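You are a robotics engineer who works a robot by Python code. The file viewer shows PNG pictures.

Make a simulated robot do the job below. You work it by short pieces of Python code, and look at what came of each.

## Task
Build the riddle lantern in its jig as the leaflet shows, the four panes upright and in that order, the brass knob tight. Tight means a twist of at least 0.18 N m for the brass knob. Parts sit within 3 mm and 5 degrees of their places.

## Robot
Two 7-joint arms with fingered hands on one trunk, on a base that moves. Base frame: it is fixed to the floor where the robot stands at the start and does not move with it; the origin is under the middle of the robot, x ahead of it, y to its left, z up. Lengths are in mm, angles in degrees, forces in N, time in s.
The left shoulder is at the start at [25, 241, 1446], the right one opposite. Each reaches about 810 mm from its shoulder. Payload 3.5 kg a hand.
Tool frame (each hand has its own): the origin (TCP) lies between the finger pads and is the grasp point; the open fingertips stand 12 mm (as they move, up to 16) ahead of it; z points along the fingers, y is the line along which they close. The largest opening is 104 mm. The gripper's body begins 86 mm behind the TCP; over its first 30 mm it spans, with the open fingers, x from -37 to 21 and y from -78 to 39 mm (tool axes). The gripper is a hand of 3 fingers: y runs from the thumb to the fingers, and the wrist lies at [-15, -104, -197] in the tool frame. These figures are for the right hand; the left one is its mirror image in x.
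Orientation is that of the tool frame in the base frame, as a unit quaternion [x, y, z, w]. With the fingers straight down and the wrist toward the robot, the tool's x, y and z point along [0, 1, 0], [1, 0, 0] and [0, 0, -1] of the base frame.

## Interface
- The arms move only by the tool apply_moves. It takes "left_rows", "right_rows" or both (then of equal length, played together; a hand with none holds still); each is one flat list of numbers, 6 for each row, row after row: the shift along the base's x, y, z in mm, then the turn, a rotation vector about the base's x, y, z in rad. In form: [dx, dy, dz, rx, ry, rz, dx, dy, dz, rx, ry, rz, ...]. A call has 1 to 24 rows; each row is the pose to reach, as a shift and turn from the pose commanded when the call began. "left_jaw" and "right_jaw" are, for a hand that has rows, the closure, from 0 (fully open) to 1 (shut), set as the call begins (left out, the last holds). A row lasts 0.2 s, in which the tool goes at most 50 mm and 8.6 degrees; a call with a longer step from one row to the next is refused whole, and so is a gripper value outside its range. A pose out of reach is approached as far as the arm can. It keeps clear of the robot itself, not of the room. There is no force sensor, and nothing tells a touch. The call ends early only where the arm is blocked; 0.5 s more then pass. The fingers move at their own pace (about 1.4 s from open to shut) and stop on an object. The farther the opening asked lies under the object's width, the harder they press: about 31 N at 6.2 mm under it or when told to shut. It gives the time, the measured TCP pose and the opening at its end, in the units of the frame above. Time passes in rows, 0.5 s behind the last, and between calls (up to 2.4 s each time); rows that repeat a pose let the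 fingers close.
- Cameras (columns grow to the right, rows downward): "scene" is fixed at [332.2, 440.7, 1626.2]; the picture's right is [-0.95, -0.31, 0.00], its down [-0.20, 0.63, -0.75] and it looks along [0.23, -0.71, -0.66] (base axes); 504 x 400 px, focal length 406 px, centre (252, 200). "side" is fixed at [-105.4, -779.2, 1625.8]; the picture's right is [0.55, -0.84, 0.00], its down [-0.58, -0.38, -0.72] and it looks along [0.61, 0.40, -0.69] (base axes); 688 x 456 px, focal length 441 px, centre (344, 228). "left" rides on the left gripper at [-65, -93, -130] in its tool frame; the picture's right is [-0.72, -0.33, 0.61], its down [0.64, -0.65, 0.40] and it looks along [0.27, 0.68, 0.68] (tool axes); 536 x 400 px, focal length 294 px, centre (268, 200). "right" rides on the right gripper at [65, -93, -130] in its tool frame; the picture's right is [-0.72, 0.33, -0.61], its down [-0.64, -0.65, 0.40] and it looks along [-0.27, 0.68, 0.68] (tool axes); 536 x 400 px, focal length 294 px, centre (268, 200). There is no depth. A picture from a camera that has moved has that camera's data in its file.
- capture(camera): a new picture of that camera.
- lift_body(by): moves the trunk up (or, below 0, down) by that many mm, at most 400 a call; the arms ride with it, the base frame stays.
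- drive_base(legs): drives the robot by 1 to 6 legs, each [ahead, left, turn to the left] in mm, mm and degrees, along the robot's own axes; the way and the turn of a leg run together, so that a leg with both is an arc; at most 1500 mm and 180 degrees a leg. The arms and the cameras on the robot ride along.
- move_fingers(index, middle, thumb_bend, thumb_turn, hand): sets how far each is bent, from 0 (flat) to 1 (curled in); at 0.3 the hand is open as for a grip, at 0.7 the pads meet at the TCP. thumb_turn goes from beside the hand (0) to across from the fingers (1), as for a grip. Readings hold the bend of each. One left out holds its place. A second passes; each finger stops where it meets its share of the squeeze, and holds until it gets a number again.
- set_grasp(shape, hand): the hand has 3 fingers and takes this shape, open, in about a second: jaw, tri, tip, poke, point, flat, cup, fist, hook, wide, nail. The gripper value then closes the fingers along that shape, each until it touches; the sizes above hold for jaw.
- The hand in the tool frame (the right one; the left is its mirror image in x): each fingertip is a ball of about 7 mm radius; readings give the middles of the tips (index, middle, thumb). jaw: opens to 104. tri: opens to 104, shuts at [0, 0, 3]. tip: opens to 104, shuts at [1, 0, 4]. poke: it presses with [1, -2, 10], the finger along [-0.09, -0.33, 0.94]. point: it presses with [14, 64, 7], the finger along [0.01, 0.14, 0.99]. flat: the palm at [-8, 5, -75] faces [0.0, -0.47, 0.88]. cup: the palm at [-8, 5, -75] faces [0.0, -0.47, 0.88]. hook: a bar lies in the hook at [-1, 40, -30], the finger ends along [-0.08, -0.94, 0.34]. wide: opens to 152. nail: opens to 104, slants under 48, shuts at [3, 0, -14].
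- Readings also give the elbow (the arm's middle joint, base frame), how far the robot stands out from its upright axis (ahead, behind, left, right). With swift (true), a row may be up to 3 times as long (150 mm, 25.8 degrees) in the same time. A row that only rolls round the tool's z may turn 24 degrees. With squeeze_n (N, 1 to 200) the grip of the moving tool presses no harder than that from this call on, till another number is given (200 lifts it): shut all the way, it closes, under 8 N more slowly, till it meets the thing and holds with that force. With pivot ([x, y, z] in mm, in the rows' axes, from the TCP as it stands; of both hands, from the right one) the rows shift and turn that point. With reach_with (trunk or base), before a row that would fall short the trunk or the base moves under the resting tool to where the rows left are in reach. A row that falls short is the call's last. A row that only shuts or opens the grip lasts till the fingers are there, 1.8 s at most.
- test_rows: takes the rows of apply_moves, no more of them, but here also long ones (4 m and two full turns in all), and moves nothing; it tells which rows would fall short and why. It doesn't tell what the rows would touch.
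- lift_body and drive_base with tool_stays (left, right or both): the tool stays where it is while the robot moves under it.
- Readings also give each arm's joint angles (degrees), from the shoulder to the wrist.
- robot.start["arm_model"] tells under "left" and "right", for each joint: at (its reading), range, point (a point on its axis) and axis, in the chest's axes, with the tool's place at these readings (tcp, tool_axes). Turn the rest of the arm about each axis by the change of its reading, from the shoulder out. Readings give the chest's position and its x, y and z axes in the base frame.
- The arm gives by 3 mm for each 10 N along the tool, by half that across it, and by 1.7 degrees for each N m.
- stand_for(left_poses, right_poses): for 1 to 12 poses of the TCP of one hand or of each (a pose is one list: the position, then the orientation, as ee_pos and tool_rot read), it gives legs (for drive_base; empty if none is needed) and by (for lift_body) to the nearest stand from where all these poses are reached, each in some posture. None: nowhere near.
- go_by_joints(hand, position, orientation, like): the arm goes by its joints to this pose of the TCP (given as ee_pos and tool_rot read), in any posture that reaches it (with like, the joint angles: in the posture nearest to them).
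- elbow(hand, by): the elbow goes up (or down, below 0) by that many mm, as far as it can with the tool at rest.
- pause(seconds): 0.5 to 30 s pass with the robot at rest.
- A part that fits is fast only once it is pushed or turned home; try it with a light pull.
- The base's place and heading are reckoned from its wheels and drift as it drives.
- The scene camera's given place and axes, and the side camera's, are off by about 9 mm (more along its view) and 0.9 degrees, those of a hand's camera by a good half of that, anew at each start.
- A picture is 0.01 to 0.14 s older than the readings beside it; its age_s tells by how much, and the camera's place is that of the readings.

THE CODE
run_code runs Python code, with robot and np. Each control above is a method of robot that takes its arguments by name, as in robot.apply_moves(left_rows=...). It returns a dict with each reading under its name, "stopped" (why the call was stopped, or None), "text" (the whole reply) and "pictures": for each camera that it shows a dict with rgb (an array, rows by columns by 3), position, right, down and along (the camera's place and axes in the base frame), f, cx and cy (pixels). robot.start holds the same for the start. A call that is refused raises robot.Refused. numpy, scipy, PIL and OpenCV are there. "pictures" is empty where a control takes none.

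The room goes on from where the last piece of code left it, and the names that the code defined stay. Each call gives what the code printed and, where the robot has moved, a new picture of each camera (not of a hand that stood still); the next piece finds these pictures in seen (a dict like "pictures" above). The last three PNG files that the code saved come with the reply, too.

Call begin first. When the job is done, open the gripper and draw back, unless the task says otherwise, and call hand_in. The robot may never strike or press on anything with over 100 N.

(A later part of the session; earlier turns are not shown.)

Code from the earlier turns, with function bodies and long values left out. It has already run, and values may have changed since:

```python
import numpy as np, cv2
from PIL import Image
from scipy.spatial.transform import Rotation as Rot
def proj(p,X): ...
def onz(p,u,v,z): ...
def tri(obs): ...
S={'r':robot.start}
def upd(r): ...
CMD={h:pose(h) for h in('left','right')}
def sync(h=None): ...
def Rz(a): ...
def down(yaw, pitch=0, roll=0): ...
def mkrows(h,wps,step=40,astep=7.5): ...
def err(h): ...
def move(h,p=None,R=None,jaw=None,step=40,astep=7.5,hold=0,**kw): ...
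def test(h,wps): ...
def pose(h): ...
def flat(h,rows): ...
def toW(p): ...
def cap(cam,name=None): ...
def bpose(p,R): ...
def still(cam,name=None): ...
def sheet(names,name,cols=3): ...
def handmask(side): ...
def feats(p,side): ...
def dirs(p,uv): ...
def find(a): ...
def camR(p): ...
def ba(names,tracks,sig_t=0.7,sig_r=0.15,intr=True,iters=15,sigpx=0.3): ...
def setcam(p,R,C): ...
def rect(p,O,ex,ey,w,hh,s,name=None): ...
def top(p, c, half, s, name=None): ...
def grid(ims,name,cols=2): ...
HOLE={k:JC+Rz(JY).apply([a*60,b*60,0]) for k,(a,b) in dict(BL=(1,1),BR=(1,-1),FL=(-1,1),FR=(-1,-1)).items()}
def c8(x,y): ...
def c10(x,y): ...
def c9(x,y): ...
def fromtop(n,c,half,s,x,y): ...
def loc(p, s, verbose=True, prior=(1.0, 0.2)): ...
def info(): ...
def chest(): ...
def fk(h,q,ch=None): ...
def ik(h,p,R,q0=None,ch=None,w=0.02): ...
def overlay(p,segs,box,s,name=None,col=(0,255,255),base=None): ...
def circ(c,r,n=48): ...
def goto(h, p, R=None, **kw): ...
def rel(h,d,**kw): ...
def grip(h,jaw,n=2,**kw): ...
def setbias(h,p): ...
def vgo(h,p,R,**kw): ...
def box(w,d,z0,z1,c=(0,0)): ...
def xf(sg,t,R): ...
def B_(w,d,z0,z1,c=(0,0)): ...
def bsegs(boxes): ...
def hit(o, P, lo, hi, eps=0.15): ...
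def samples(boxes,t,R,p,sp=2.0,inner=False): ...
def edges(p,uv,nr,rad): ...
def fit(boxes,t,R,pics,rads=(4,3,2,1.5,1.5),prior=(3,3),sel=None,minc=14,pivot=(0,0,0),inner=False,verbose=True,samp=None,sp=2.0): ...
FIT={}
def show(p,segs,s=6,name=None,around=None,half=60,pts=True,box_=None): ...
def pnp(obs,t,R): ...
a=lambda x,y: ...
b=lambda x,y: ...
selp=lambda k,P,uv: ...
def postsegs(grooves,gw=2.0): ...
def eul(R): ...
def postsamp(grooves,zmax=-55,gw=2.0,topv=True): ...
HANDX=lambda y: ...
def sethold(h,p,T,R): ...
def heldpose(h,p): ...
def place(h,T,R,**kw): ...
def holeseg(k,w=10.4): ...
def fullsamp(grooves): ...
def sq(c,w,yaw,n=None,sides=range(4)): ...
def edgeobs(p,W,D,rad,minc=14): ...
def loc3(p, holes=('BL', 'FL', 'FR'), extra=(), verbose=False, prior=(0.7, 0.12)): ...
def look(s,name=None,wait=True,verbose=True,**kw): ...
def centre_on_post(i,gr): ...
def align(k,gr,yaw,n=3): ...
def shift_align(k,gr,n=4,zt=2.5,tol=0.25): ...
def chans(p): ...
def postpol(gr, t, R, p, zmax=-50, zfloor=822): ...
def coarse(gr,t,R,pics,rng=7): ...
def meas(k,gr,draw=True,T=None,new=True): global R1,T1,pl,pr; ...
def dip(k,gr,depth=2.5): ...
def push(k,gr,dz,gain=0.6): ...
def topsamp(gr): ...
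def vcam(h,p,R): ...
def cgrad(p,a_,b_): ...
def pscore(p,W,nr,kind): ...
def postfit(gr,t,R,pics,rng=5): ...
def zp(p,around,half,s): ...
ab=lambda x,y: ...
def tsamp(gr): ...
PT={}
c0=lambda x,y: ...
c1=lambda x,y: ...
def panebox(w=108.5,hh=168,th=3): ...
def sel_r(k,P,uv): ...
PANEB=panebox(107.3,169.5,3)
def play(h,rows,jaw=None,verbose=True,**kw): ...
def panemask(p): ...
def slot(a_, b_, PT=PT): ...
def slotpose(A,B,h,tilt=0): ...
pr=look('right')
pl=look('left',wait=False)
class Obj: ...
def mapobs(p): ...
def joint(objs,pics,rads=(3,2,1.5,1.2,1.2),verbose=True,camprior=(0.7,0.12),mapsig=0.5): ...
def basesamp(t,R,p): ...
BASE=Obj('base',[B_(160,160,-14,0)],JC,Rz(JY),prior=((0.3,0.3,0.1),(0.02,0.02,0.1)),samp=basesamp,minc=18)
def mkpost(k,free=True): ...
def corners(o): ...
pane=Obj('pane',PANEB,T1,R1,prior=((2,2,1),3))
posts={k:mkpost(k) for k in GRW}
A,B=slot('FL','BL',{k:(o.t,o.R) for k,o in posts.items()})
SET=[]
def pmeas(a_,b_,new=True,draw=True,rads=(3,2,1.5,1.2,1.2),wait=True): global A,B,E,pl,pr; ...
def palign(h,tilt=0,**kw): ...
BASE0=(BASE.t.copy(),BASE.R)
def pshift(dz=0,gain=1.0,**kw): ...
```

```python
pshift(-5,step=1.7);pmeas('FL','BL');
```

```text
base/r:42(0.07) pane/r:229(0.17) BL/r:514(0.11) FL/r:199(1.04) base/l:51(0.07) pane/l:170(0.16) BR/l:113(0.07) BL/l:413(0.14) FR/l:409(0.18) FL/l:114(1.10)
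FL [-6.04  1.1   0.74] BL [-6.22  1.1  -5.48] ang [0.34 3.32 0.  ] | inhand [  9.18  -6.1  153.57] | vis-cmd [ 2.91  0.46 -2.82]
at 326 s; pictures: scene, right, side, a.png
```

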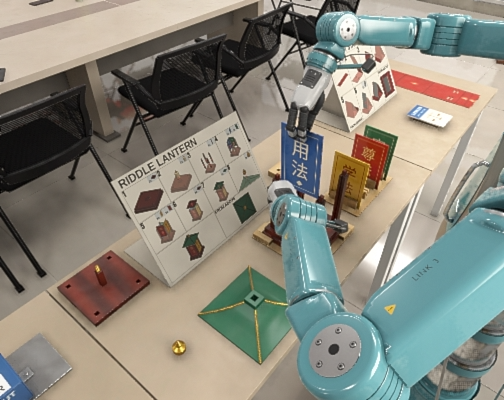

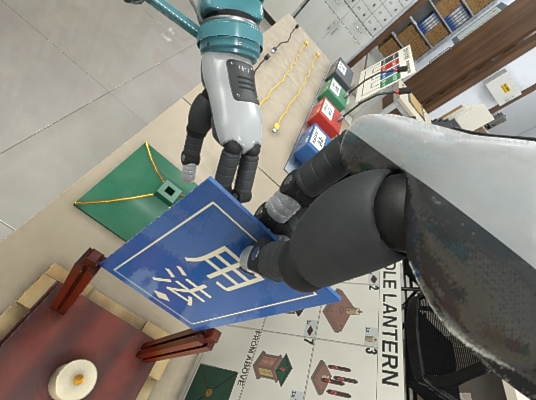

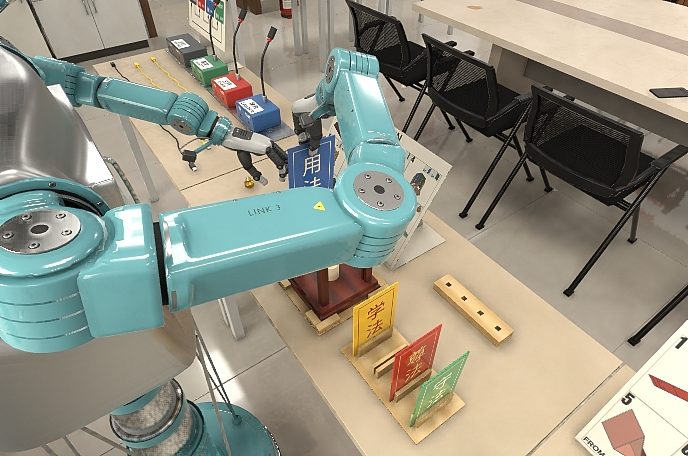

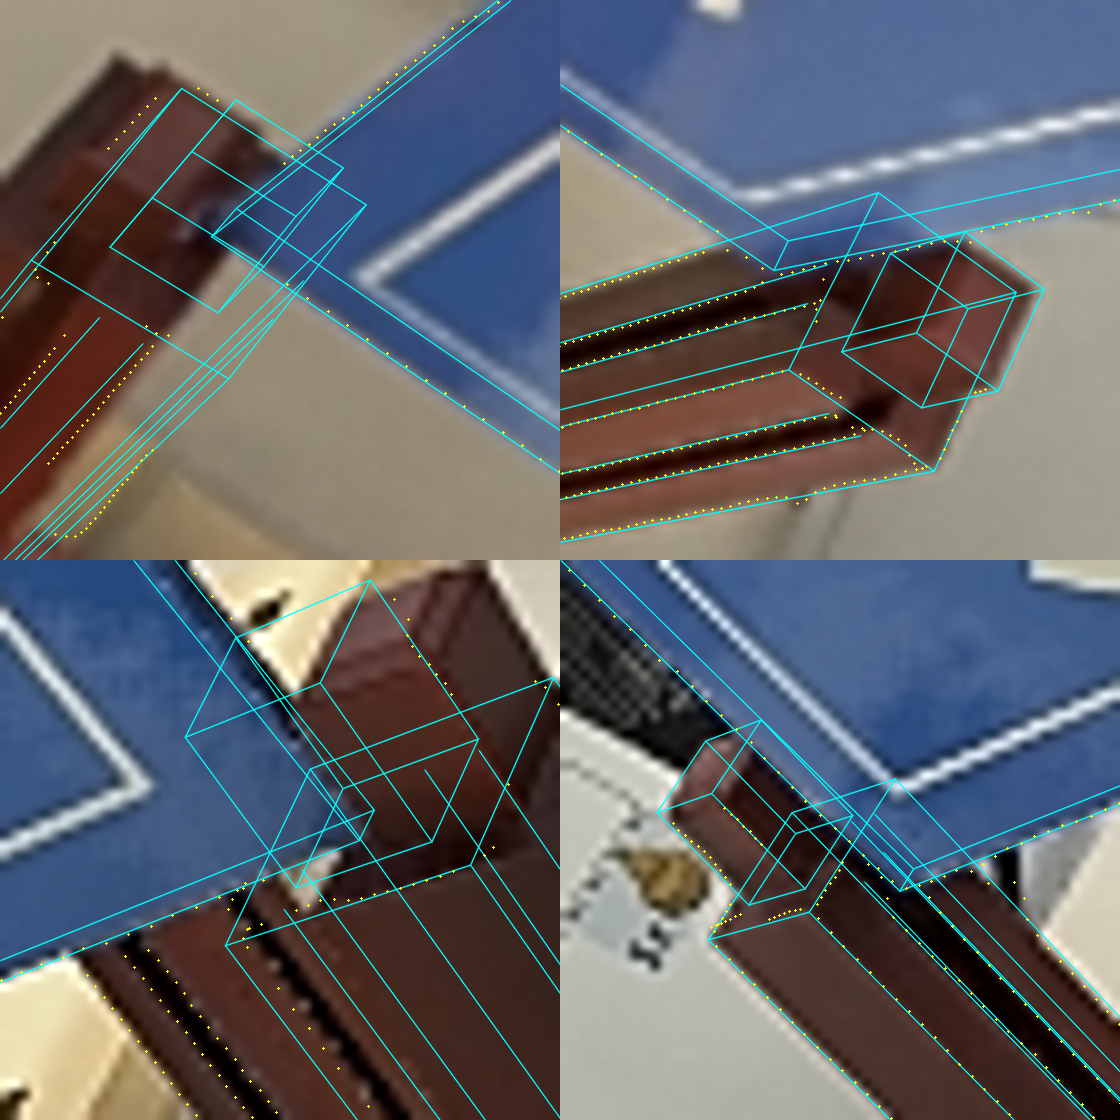

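```python
A0,B0=slot('FL','BL')
sethold('right',pr,pane.t,pane.R)
rel('right',[2.5,0,7],step=1.5,verbose=False)
A,B=A0,B0
place('right',*slotpose(A0,B0,6,0),step=3,astep=0.8,verbose=False)
place('right',*slotpose(A0,B0,20,0),step=4,astep=1,verbose=False)
pmeas('FL','BL'); print({k:(o.t-HOLE[k],eul(o.R)) for k,o in posts.items()})
```

```text
base/r:52(0.10) pane/r:239(0.15) BL/r:532(0.12) FL/r:414(0.21) base/l:52(0.07) pane/l:157(0.18) BR/l:199(0.07) BL/l:446(0.15) FR/l:400(0.18) FL/l:229(0.16)
FL [ 4.83 -2.67 17.39] BL [ 4.74 -1.93 21.86] ang [-0.37 -2.39  0.4 ] | inhand [  3.51  -6.97 154.35] | vis-cmd [ 2.46 -0.78 -2.77]
{'BR': (array([ -0.84,   0.03, 166.73]), array([ 0.06, -0.05, -2.62])), 'BL': (array([ -0.37,   0.02, 166.8 ]), array([ 0.04, -0.  , -2.45])), 'FR': (array([ -0.79,  -0.12, 166.94]), array([ 0.18,  0.05, -0.14])), 'FL': (array([ -0.68,   0.32, 167.25]), array([ 0.01, -0.  ,  0.98]))}
at 330 s; pictures: scene, right, side, a.png
```

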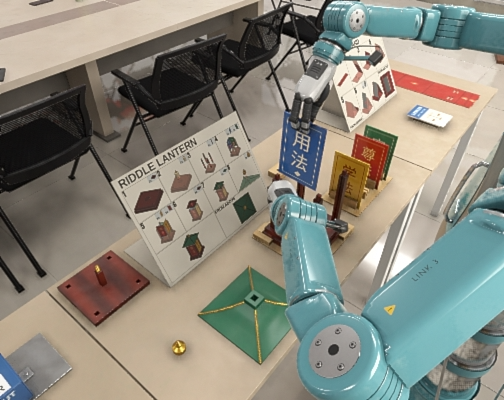

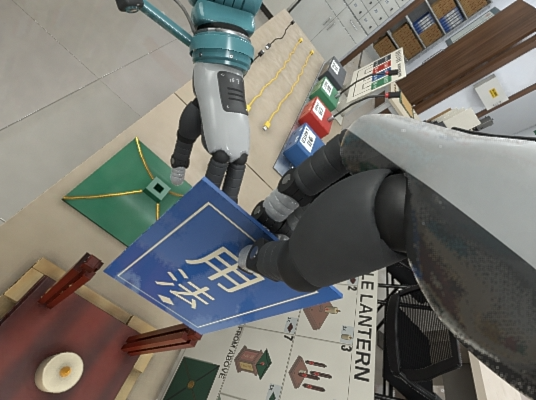

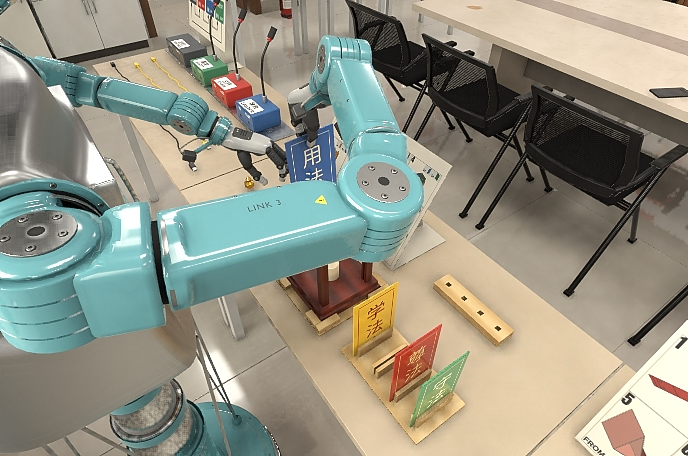

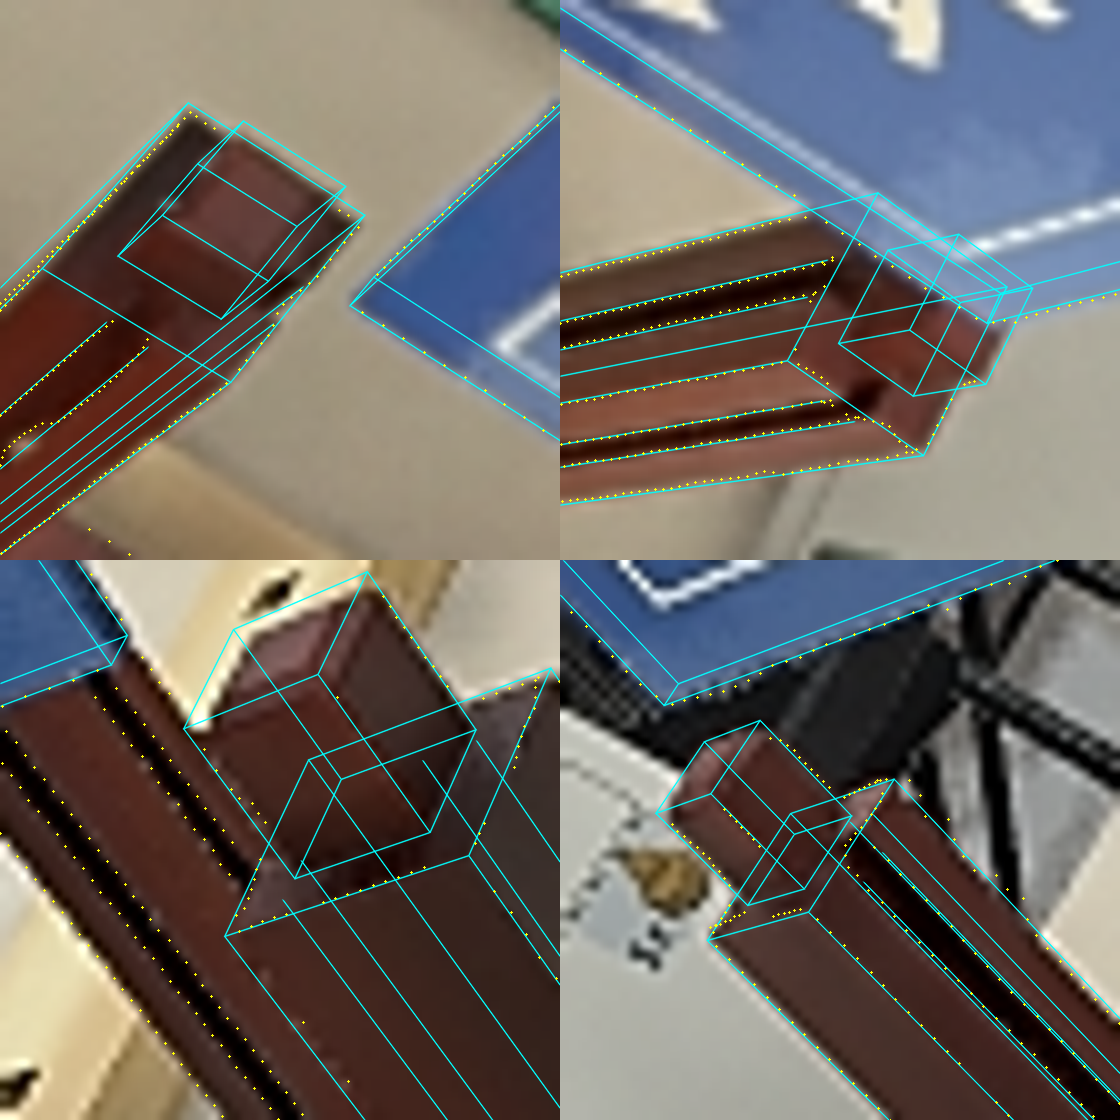

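```python
for k in('FL','BL'): PT[k]=(np.r_[posts[k].t[:2],HOLE[k][2]+166.8],posts[k].R)
palign(38,step=5,astep=1);pmeas('FL','BL',draw=False)
palign(31,step=4,astep=1);pmeas('FL','BL',draw=False)
palign(24,step=4,astep=1);pmeas('FL','BL',draw=False)
for h in(17,12,8,5,2.5):
    pshift(h-E[:,2].min(),gain=0.8,step=2);pmeas('FL','BL',draw=False)
```

```text
FL [ 0.54  1.35 37.6 ] BL [ 0.53  0.1  38.12] ang [-0.1  -0.28 -0.67] | inhand [  3.1   -6.83 154.45] | vis-cmd [ 2.48 -0.02 -3.06]
FL [-0.15  0.79 31.37] BL [-0.15  0.47 31.37] ang [ 0.26  0.   -0.17] | inhand [  3.14  -6.88 154.38] | vis-cmd [ 2.33  0.11 -2.75]
FL [-1.07  0.65 24.07] BL [-1.08  1.74 23.73] ang [0.27 0.19 0.58] | inhand [  3.32  -6.84 154.55] | vis-cmd [ 1.67  0.49 -2.65]
FL [ 0.71 -1.26 17.45] BL [ 0.7   0.09 17.22] ang [0.32 0.12 0.72] | inhand [  3.34  -7.01 154.03] | vis-cmd [ 2.45 -0.14 -3.02]
FL [ 0.82 -1.23 12.76] BL [ 0.81  0.16 12.56] ang [0.33 0.11 0.74] | inhand [  3.34  -7.   154.07] | vis-cmd [ 3.01 -0.57 -2.42]
FL [-0.98  0.17  7.43] BL [-0.98  1.12  7.18] ang [0.3  0.13 0.51] | inhand [  3.3   -6.87 154.31] | vis-cmd [ 1.98 -0.05 -2.99]
FL [ 0.29 -1.43  5.76] BL [ 0.29 -0.3   5.54] ang [0.29 0.12 0.6 ] | inhand [  3.38  -6.99 154.14] | vis-cmd [ 2.32 -0.75 -2.61]
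FL [-0.12 -0.82  2.81] BL [-0.13  0.55  2.62] ang [0.33 0.1  0.73] | inhand [  3.42  -7.15 153.76] | vis-cmd [ 2.25 -0.7  -2.89]
at 341 s; pictures: scene, right, side
```

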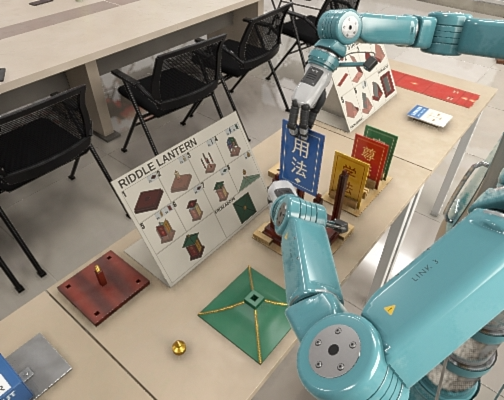

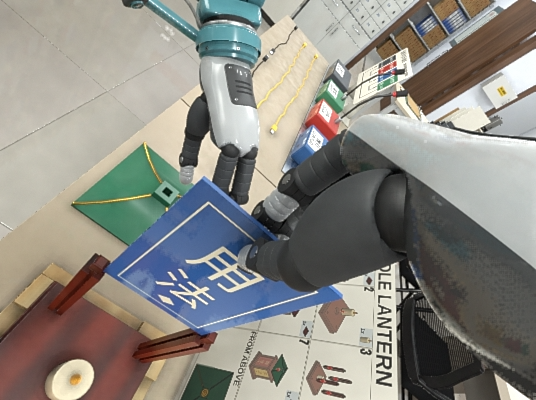

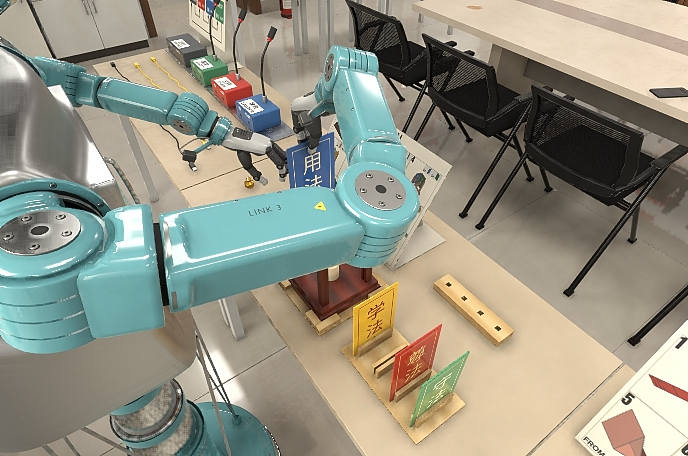

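```python
def pmove(dalong=0,dacross=0,dz=0,tilt=0,yaw=0,about=None,**kw):
    # shift in slot axes; turns about the middle of the lower edge (or a corner)
    d=(B-A)/np.linalg.norm(B-A);d[2]=0;M=np.array([d,[-d[1],d[0],0],[0,0,1]])
    sethold('right',pr,pane.t,pane.R)
    c=corners(pane);c=c.mean(0) if about is None else c[about]
    dR=Rot.from_rotvec(np.radians(M[1]*tilt+M[2]*yaw));p0,Q=CMD['right'];t=pr['vt'][0]
    move('right',p0+M.T@[dalong,dacross,dz]+dR.apply(t-c)-(t-c),dR*Q,verbose=False,**kw)
pmove(dalong=-0.4,dacross=0.1,dz=7,tilt=1.9,yaw=-0.5,step=3,astep=0.7);pmeas('FL','BL',draw=False)
for i in range(3):
    pmove(dz=-1.8);pmeas('FL','BL',draw=False)
```

```text
FL [ 0.61 -0.84 10.81] BL [ 0.56 -0.38  7.43] ang [0.18 1.81 0.25] | inhand [  3.28  -7.08 153.89] | vis-cmd [ 2.78 -0.83 -3.33]
FL [ 0.53 -1.06  9.36] BL [ 0.48 -0.57  5.83] ang [0.19 1.88 0.26] | inhand [  3.47  -7.06 153.94] | vis-cmd [ 2.87 -1.11 -3.01]
FL [ 0.09 -0.18  7.31] BL [0.04 0.28 3.96] ang [0.21 1.79 0.25] | inhand [  3.24  -7.1  153.91] | vis-cmd [ 2.16 -0.29 -3.19]
FL [ 0.22 -0.1   5.06] BL [0.17 0.23 1.68] ang [0.13 1.8  0.18] | inhand [  3.25  -7.09 153.93] | vis-cmd [ 2.5  -0.02 -3.64]
at 345 s; pictures: scene, right, side
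```

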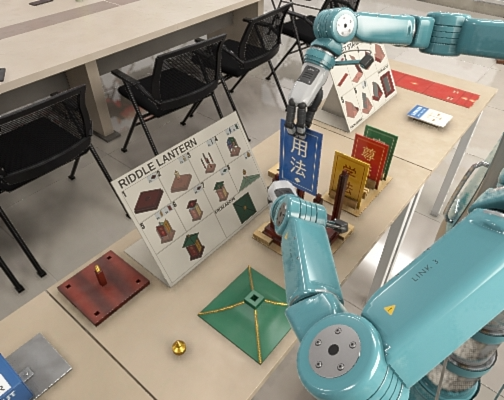

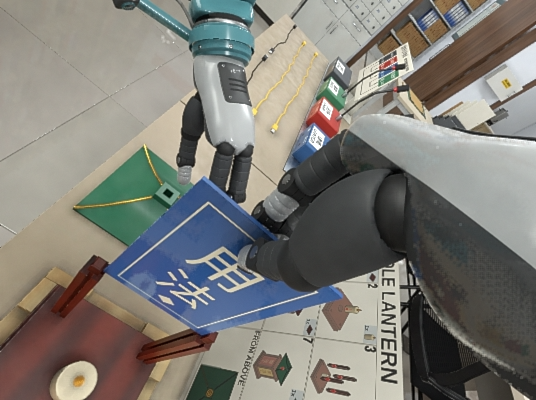

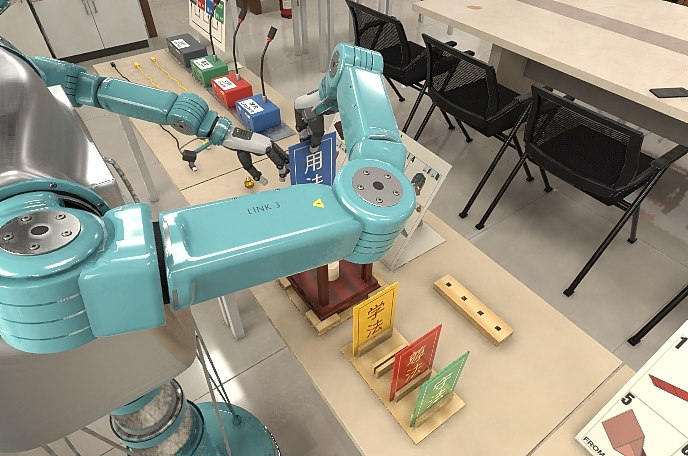

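```python
def loosen(ks):
    for k in posts: posts[k].prior=((0.15,0.15,0.1),((0.6,0.6,1.0) if k in ks else (0.1,0.1,0.7)))
def pstat(ks): print('   posts',{k:np.round(posts[k].t-PT[k][0],2).tolist() for k in ks})
loosen(['FL','BL'])
pmove(dz=-2.8,step=1.4);pmeas('FL','BL');pstat(['FL','BL'])
```

```text
base/r:47(0.12) pane/r:153(0.69) BL/r:477(1.03) FL/r:336(0.16) base/l:53(0.11) pane/l:162(0.25) BR/l:115(0.06) BL/l:407(0.18) FR/l:404(0.17) FL/l:228(0.24)
FL [-0.59  3.38  2.66] BL [-0.67  0.74 -0.62] ang [ 2.04  1.75 -1.42] | inhand [  3.78  -4.12 153.25] | vis-cmd [ 1.86 -0.26 -4.  ]
   posts {'FL': [-0.24, 0.56, 0.06], 'BL': [0.51, 1.66, -0.0]}
at 347 s; pictures: scene, side, a.png
```

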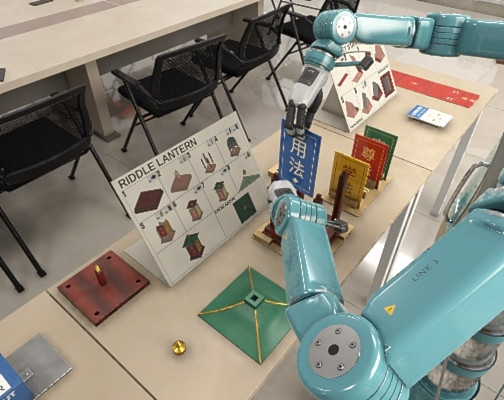

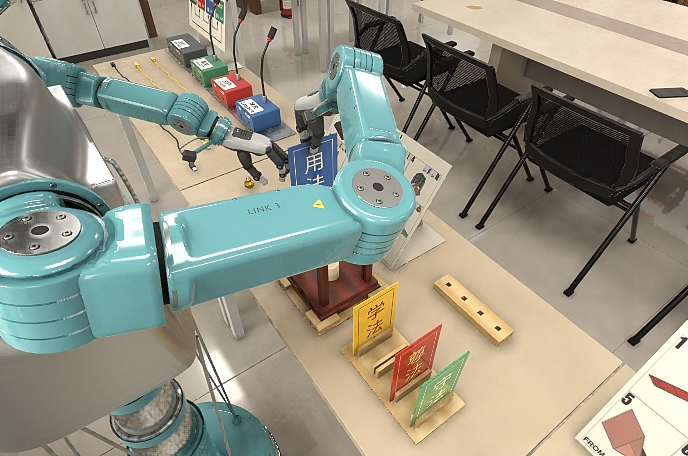

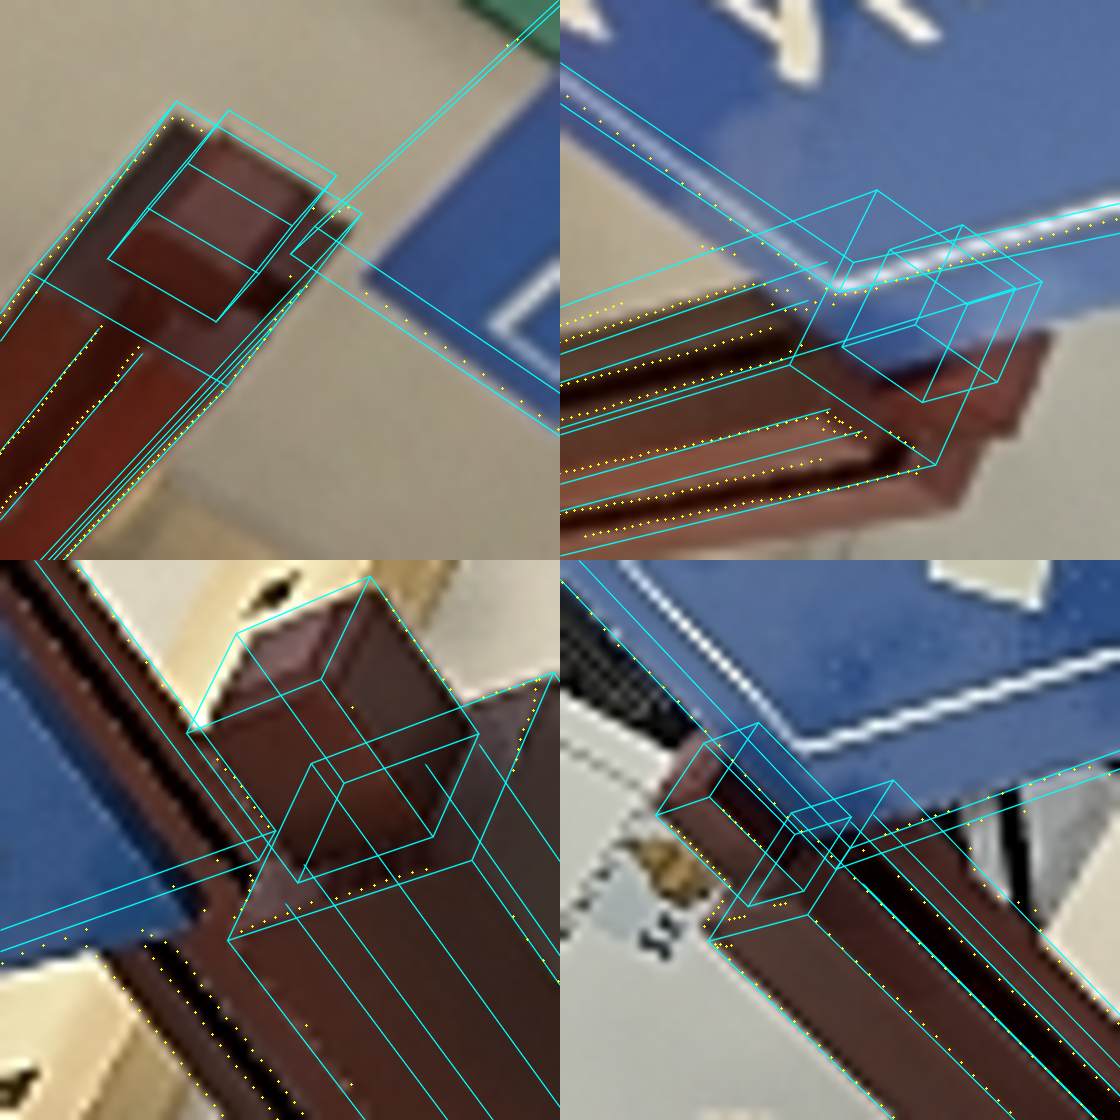

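```python
loosen([])
rel('right',[0,0,8],step=2,verbose=False)
for p_,R_ in(([490,-30,1000],down(15,30)),([500,-35,1010],down(10,25)),([510,-35,1020],down(10,20))):
    c=vcam('left',p_,R_);print(c['position'],proj(c,A0),proj(c,B0),proj(c,A0+[0,0,100]),proj(c,HOLE['FL']),ik('left',np.array(p_),R_)[:2])
test('left',[([500,-35,1010],down(10,25))])
```

```text
[ 360.54 -127.43 1060.26] [471.66 125.88] [421.59  80.05] [319.64 -85.73] [640.27 356.26] (array([  4.9 ,  27.85, -48.88, 127.15, -42.27, -81.17,  68.39]), np.float64(0.019668164274516176))
[ 368.28 -119.77 1083.13] [470.75 152.36] [404.56  97.12] [332.76 -49.54] [606.93 346.24] (array([  9.2 ,  29.82, -46.58, 129.58, -29.41, -81.47,  62.45]), np.float64(0.017635019449954725))
[ 385.1  -118.57 1105.44] [490.81 178.45] [409.72 103.35] [366.22 -24.94] [597.41 346.15] (array([ 16.79,  31.01, -47.48, 129.63, -18.75, -87.67,  61.73]), np.float64(0.01663637888089148))
every row is in reach
left fingertips at the last pose, as now bent (base frame): [[476.0, -216.0, 1016.0], [479.0, -199.0, 1016.0], [436.0, -203.0, 997.0]]
at 348 s; pictures: scene, right, side
```

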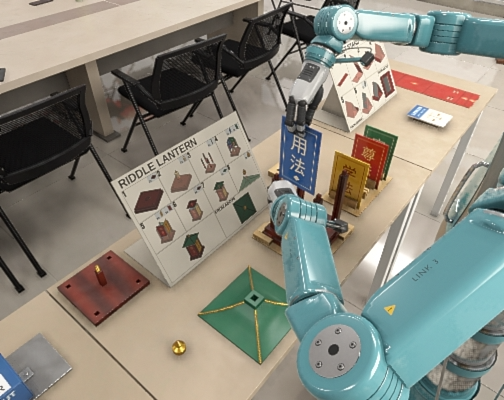

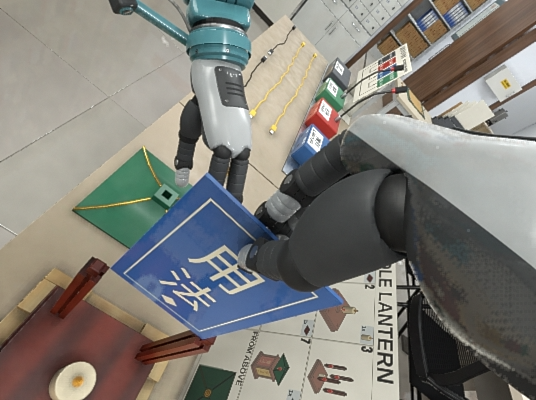

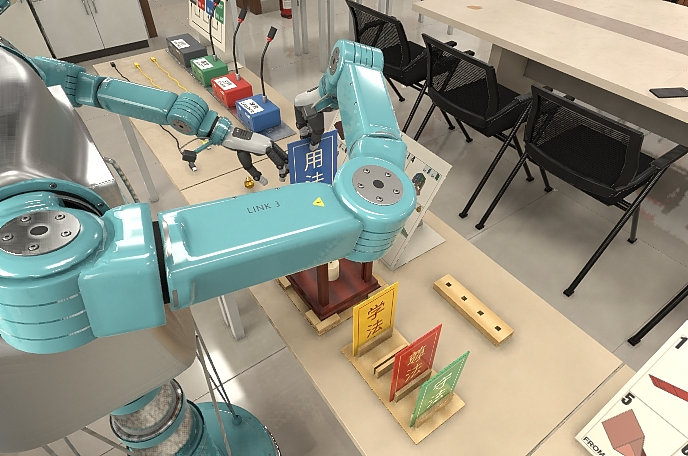

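```python
c=vcam('left',[505,-48,1020],down(2,28));print(c['position'],proj(c,A0),proj(c,B0))
move('left',[505,-48,1020],down(2,28),step=20);info()
pmeas('FL','BL',rads=(5,4,3,2,1.5,1.2,1.2));pstat(['FL','BL'])
```

```text
[ 359.14 -113.74 1085.47] [447.39 176.86] [382.13 132.98]
left at [ 504.23  -46.77 1020.3 ] err [-0.77  1.23  0.3 ] [0.02 0.25 0.31] gap 30.1 t 349.5
left tcp [ 504.23  -46.77 1020.3 ] elbow [ 144.78  171.84 1069.4 ] q [3.9, 28.7, -40.7, 130.9, -28.0, -70.6, 54.6]
right tcp [ 555.69 -141.26 1151.4 ] elbow [ 411.75 -481.47 1299.7 ] q [82.0, 13.5, -74.1, 77.6, 96.1, -65.6, -29.8]
chest [  97.17 -200.18 1345.3 ] bow 2.464478387404561 [[0.9358, -0.35, -0.043], [0.3503, 0.9366, -0.0002], [0.0404, -0.0149, 0.9991]] [-440.0, 314.0]
base/r:47(0.09) pane/r:216(0.14) BL/r:510(0.13) FL/r:336(0.20) base/l:9(0.17) pane/l:122(0.27) BR/l:133(0.14) BL/l:340(0.23) FL/l:181(0.11)
FL [1.79 1.62 9.33] BL [ 1.64 -3.99  8.15] ang [ 0.13  0.63 -3.  ] | inhand [  0.48  -8.54 153.71] | vis-cmd [ 1.48 -0.05 -3.6 ]
   posts {'FL': [-0.14, -0.28, 0.02], 'BL': [1.47, 0.08, 0.03]}
at 350 s; pictures: scene, left, side, a.png
```

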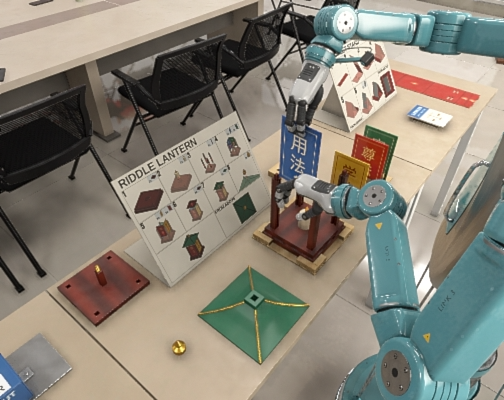

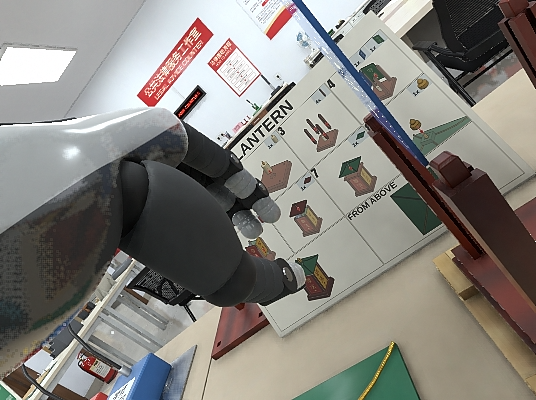

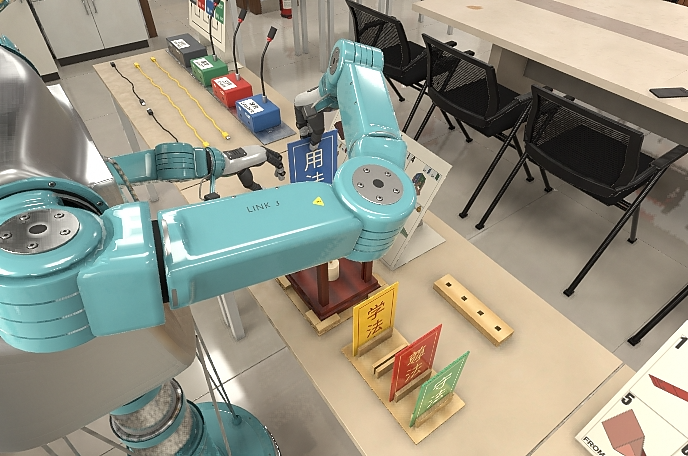

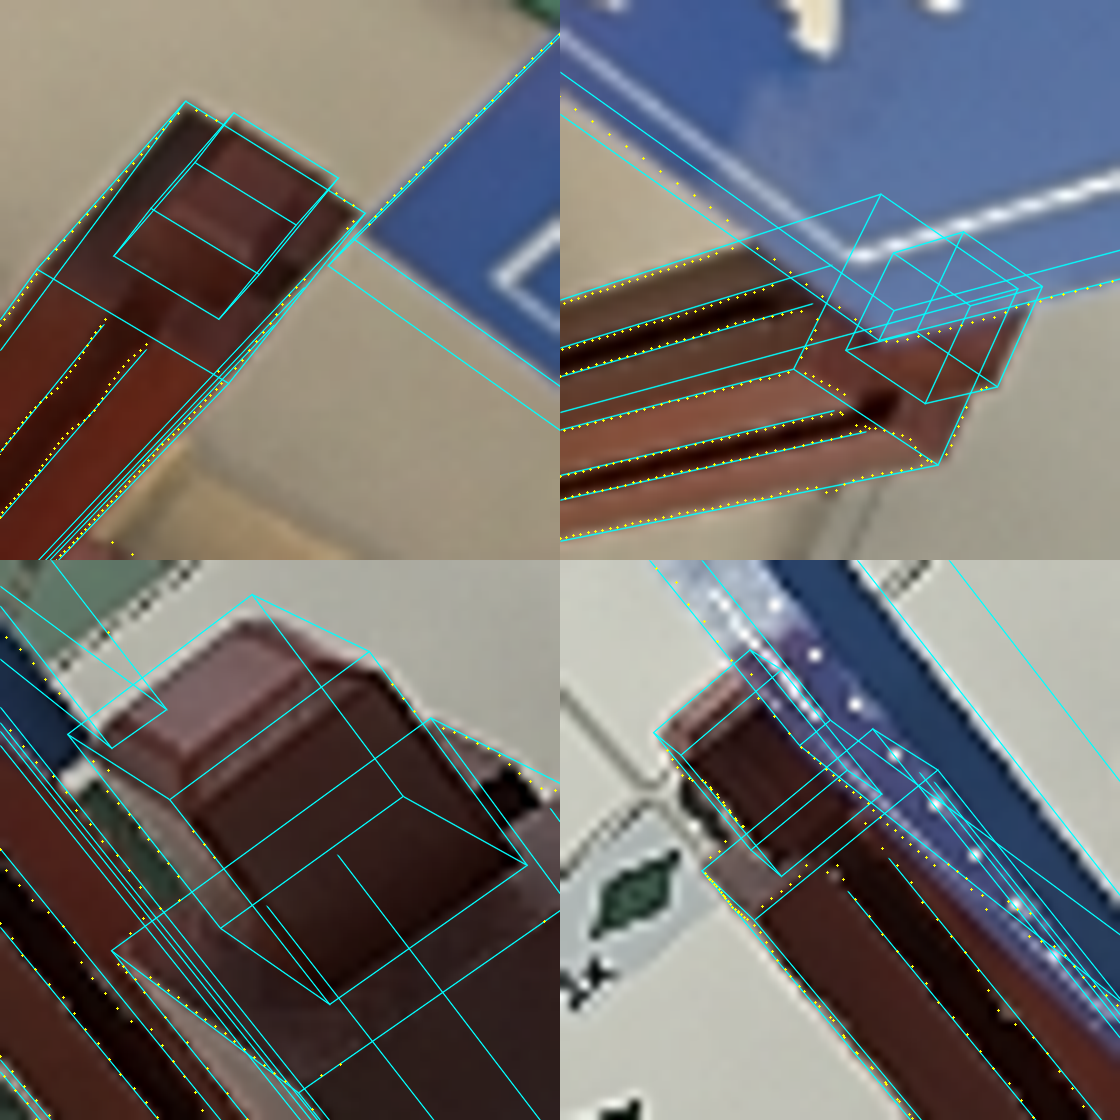

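```python
rel('right',[-1.5,0,18],step=4,verbose=False)
def inhand_fit(p,init=None,yaws=(-6,-3,0,3,6)):
    best=None
    t0,R0=init or heldpose('right',p)
    for yw in yaws:
        T,R=fit(PANEB,t0,R0*Rz(yw),[p],rads=(7,5,3,2,1.5,1.2),prior=((2,2,1),4),verbose=False)
        q,P,u,nr=FIT['obs'][0];sc=(np.abs(((proj(p,T+R.apply(P))-u)*nr).sum(1))<0.4).sum()
        if best is None or sc>best[0]: best=(sc,T,R)
        if yw==yaws[0] and sc>0.93*len(P) and len(P)>200: break
    return best[1],best[2],best[0]
def pmeas(a_,b_,new=True,draw=True,rads=(2.5,2,1.5,1.2,1.2),wait=True):
    global pr,pl,A,B,E
    if new:
        pr=look('right',verbose=False,wait=wait);pl=look('left',wait=False,verbose=False);panemask(pr);panemask(pl)
        pane.t,pane.R,sc=inhand_fit(pr,yaws=(0,-3,3,-6,6))
    for k in posts: posts[k].t,posts[k].R=PT[k]
    BASE.t,BASE.R=BASE0
    joint([BASE,pane]+list(posts.values())+SET,[pr,pl],rads=rads,verbose=draw)
    A,B=slot(a_,b_,{k:(o.t,o.R) for k,o in posts.items()})
    d=(B-A)/np.linalg.norm(B-A);d[2]=0;M=np.array([d,[-d[1],d[0],0],[0,0,1]]);c=corners(pane);mid=(A+B)/2
    E=(c-[mid-d*53.65,mid+d*53.65])@M.T
    t,Q=pr['vt'];Rs=Rot.from_matrix(M)*pane.R
    print(a_,E[0],b_,E[1],'ang',eul(Rs),'| inhand',Q.inv().apply(c.mean(0)-t),'| vis-cmd',t-CMD['right'][0])
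    if draw:
        sg=np.concatenate([o.world() for o in(pane,posts[a_],posts[b_])])
        grid([show(p,sg,10,around=X+[0,0,max(0,E[:,2].mean()*0.5)],half=28) for p in(pr,pl) for X in(A,B)],'a.png',2)
    return E
pmeas('FL','BL');pstat(['FL','BL']);print(S['r']['right_fingertips'])
show(pr,pane.world(),4,'b.png',box_=(60,130,360,390));
```

```text
base/r:44(0.12) pane/r:240(0.15) BL/r:543(0.11) FL/r:343(0.16) base/l:9(0.22) pane/l:136(0.16) BR/l:133(0.16) BL/l:329(0.18) FL/l:179(0.11)
FL [ 2.51  4.15 28.34] BL [ 2.19 -4.06 27.3 ] ang [ 0.15  0.56 -4.39] | inhand [ -0.44  -6.84 154.02] | vis-cmd [ 2.57 -0.38 -2.35]
   posts {'FL': [-0.07, -0.19, -0.0], 'BL': [0.23, 0.17, -0.02]}
[[6.0, 6.7, 4.3], [-9.5, 5.7, 3.1], [1.6, -5.8, 3.0]]
at 352 s; pictures: scene, right, side, a.png, b.png
```

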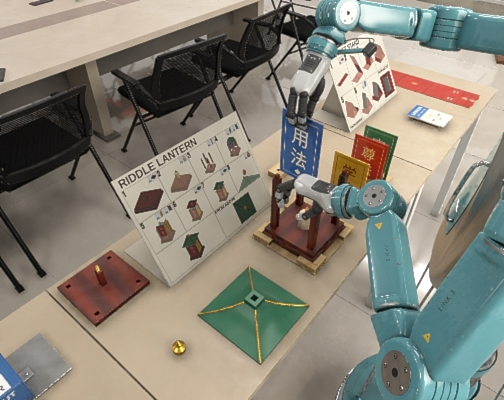

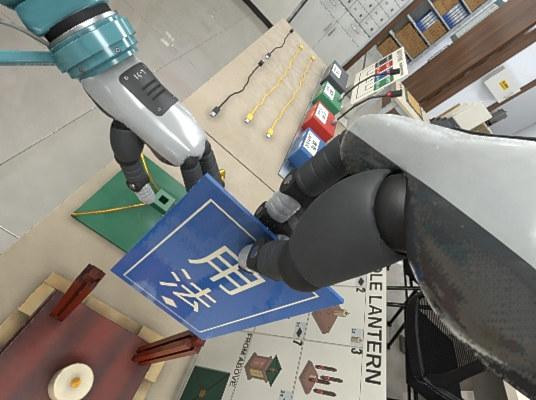

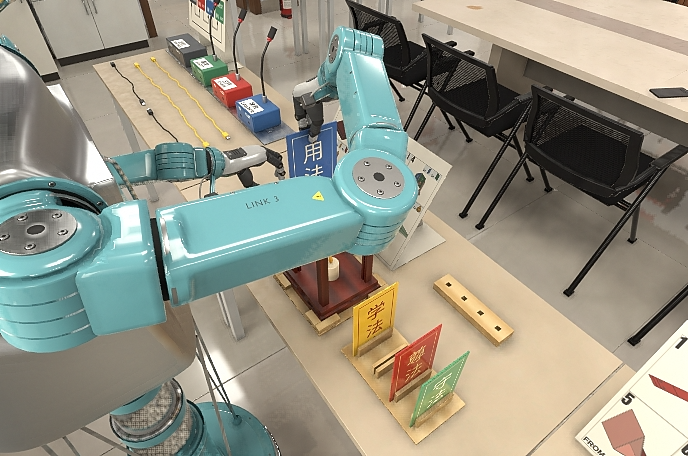

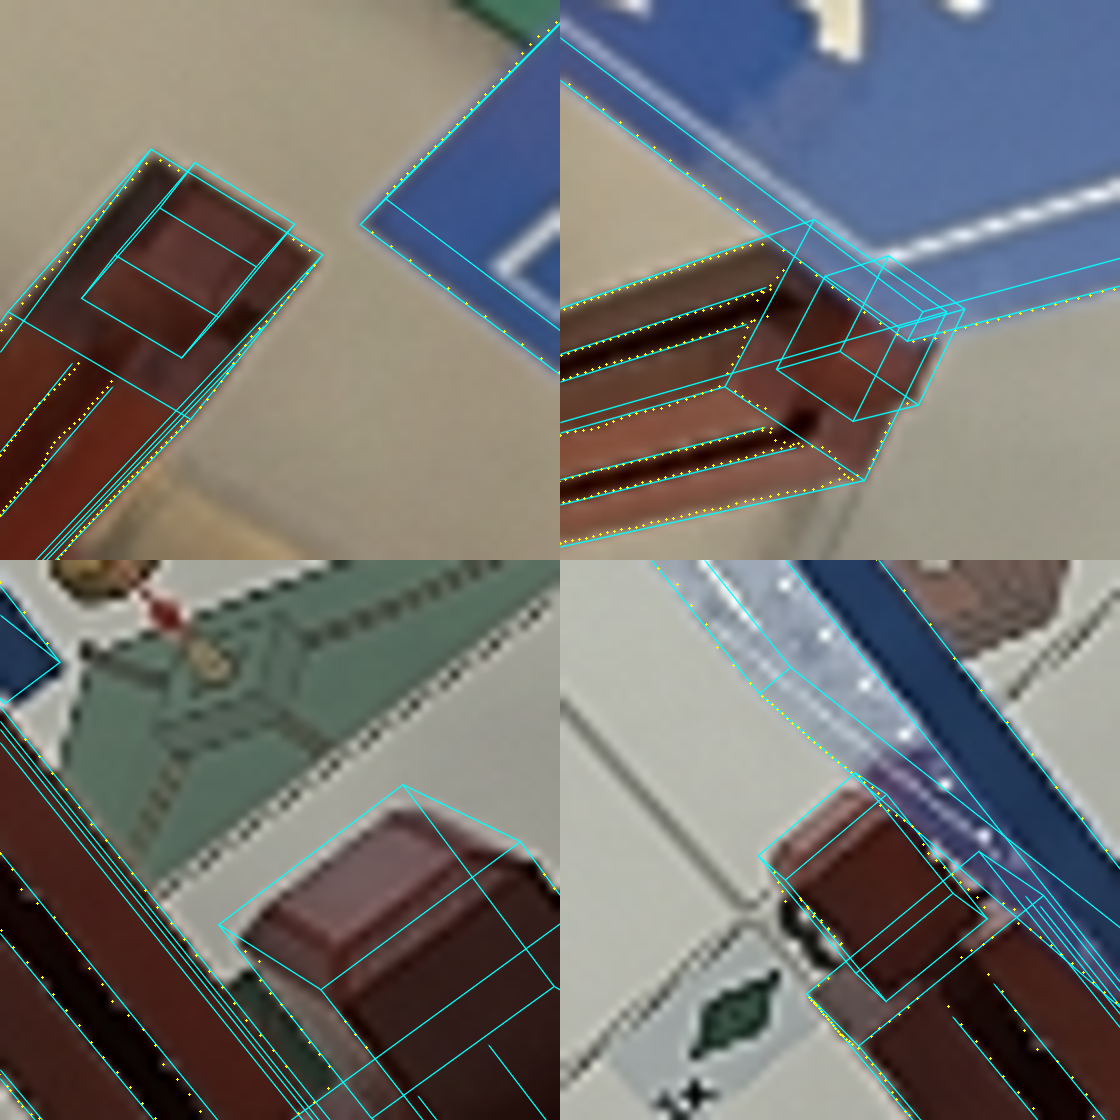

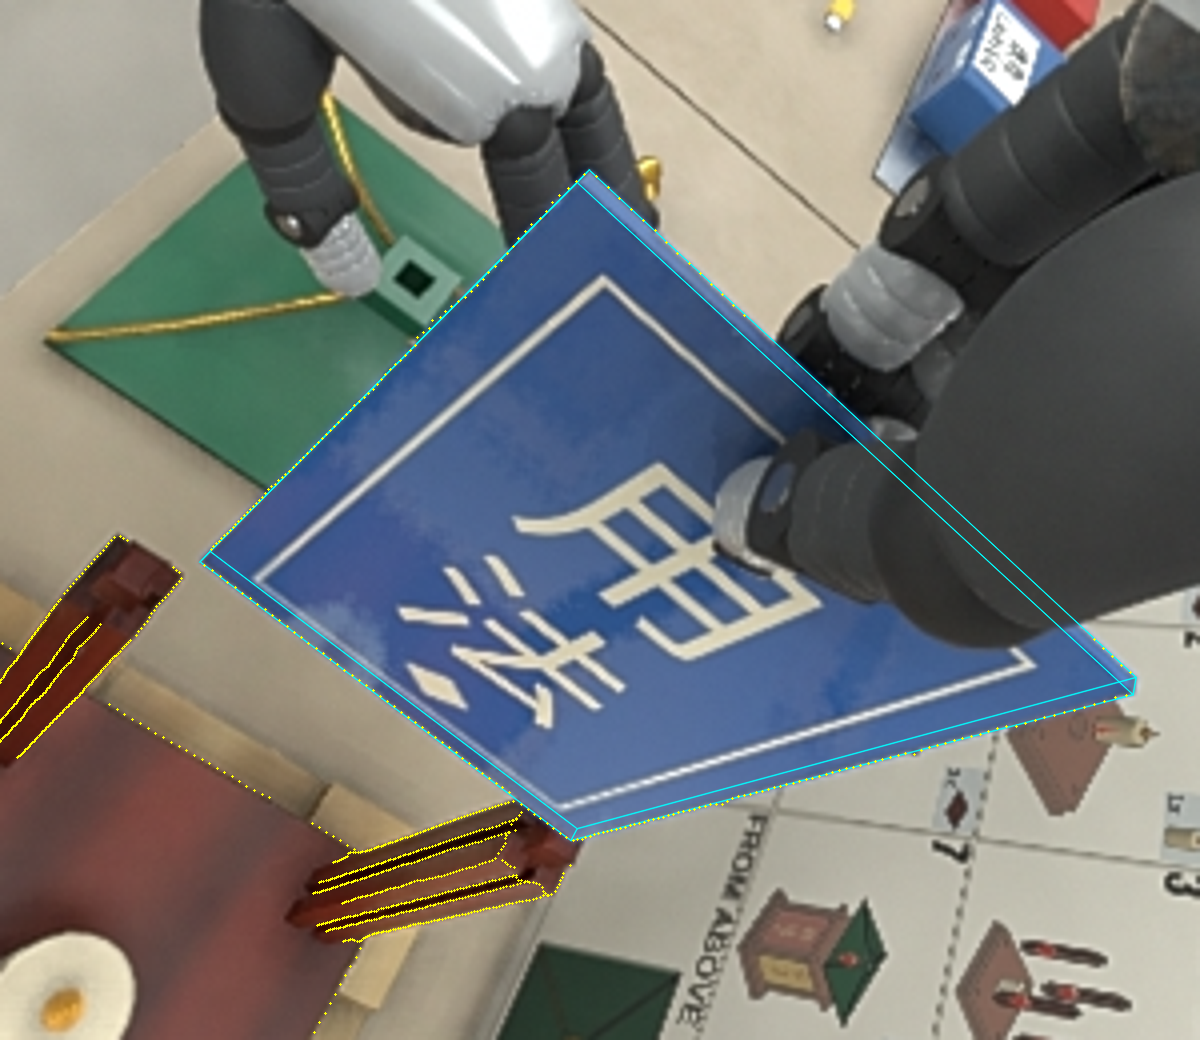

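```python
import inspect
loosen([])
pmeas('FL','BL',draw=False)
palign(20,0,step=6,astep=2)
pmeas('FL','BL'); pstat(['FL','BL'])
```

```text
FL [ 2.49  4.11 28.13] BL [ 2.17 -4.13 27.11] ang [ 0.15  0.54 -4.4 ] | inhand [ -0.44  -6.85 154.03] | vis-cmd [ 2.52 -0.46 -2.53]
base/r:42(0.12) pane/r:240(0.17) BL/r:534(0.11) FL/r:332(0.17) base/l:9(0.15) pane/l:143(0.13) BR/l:136(0.15) BL/l:343(0.18) FL/l:174(0.11)
FL [-0.91  0.16 20.6 ] BL [-0.91  0.07 20.09] ang [-0.04  0.27 -0.05] | inhand [ -0.34  -6.81 153.85] | vis-cmd [ 2.38 -0.2  -2.37]
   posts {'FL': [0.02, -0.27, -0.01], 'BL': [0.19, 0.17, -0.01]}
at 354 s; pictures: scene, right, side, a.png
```

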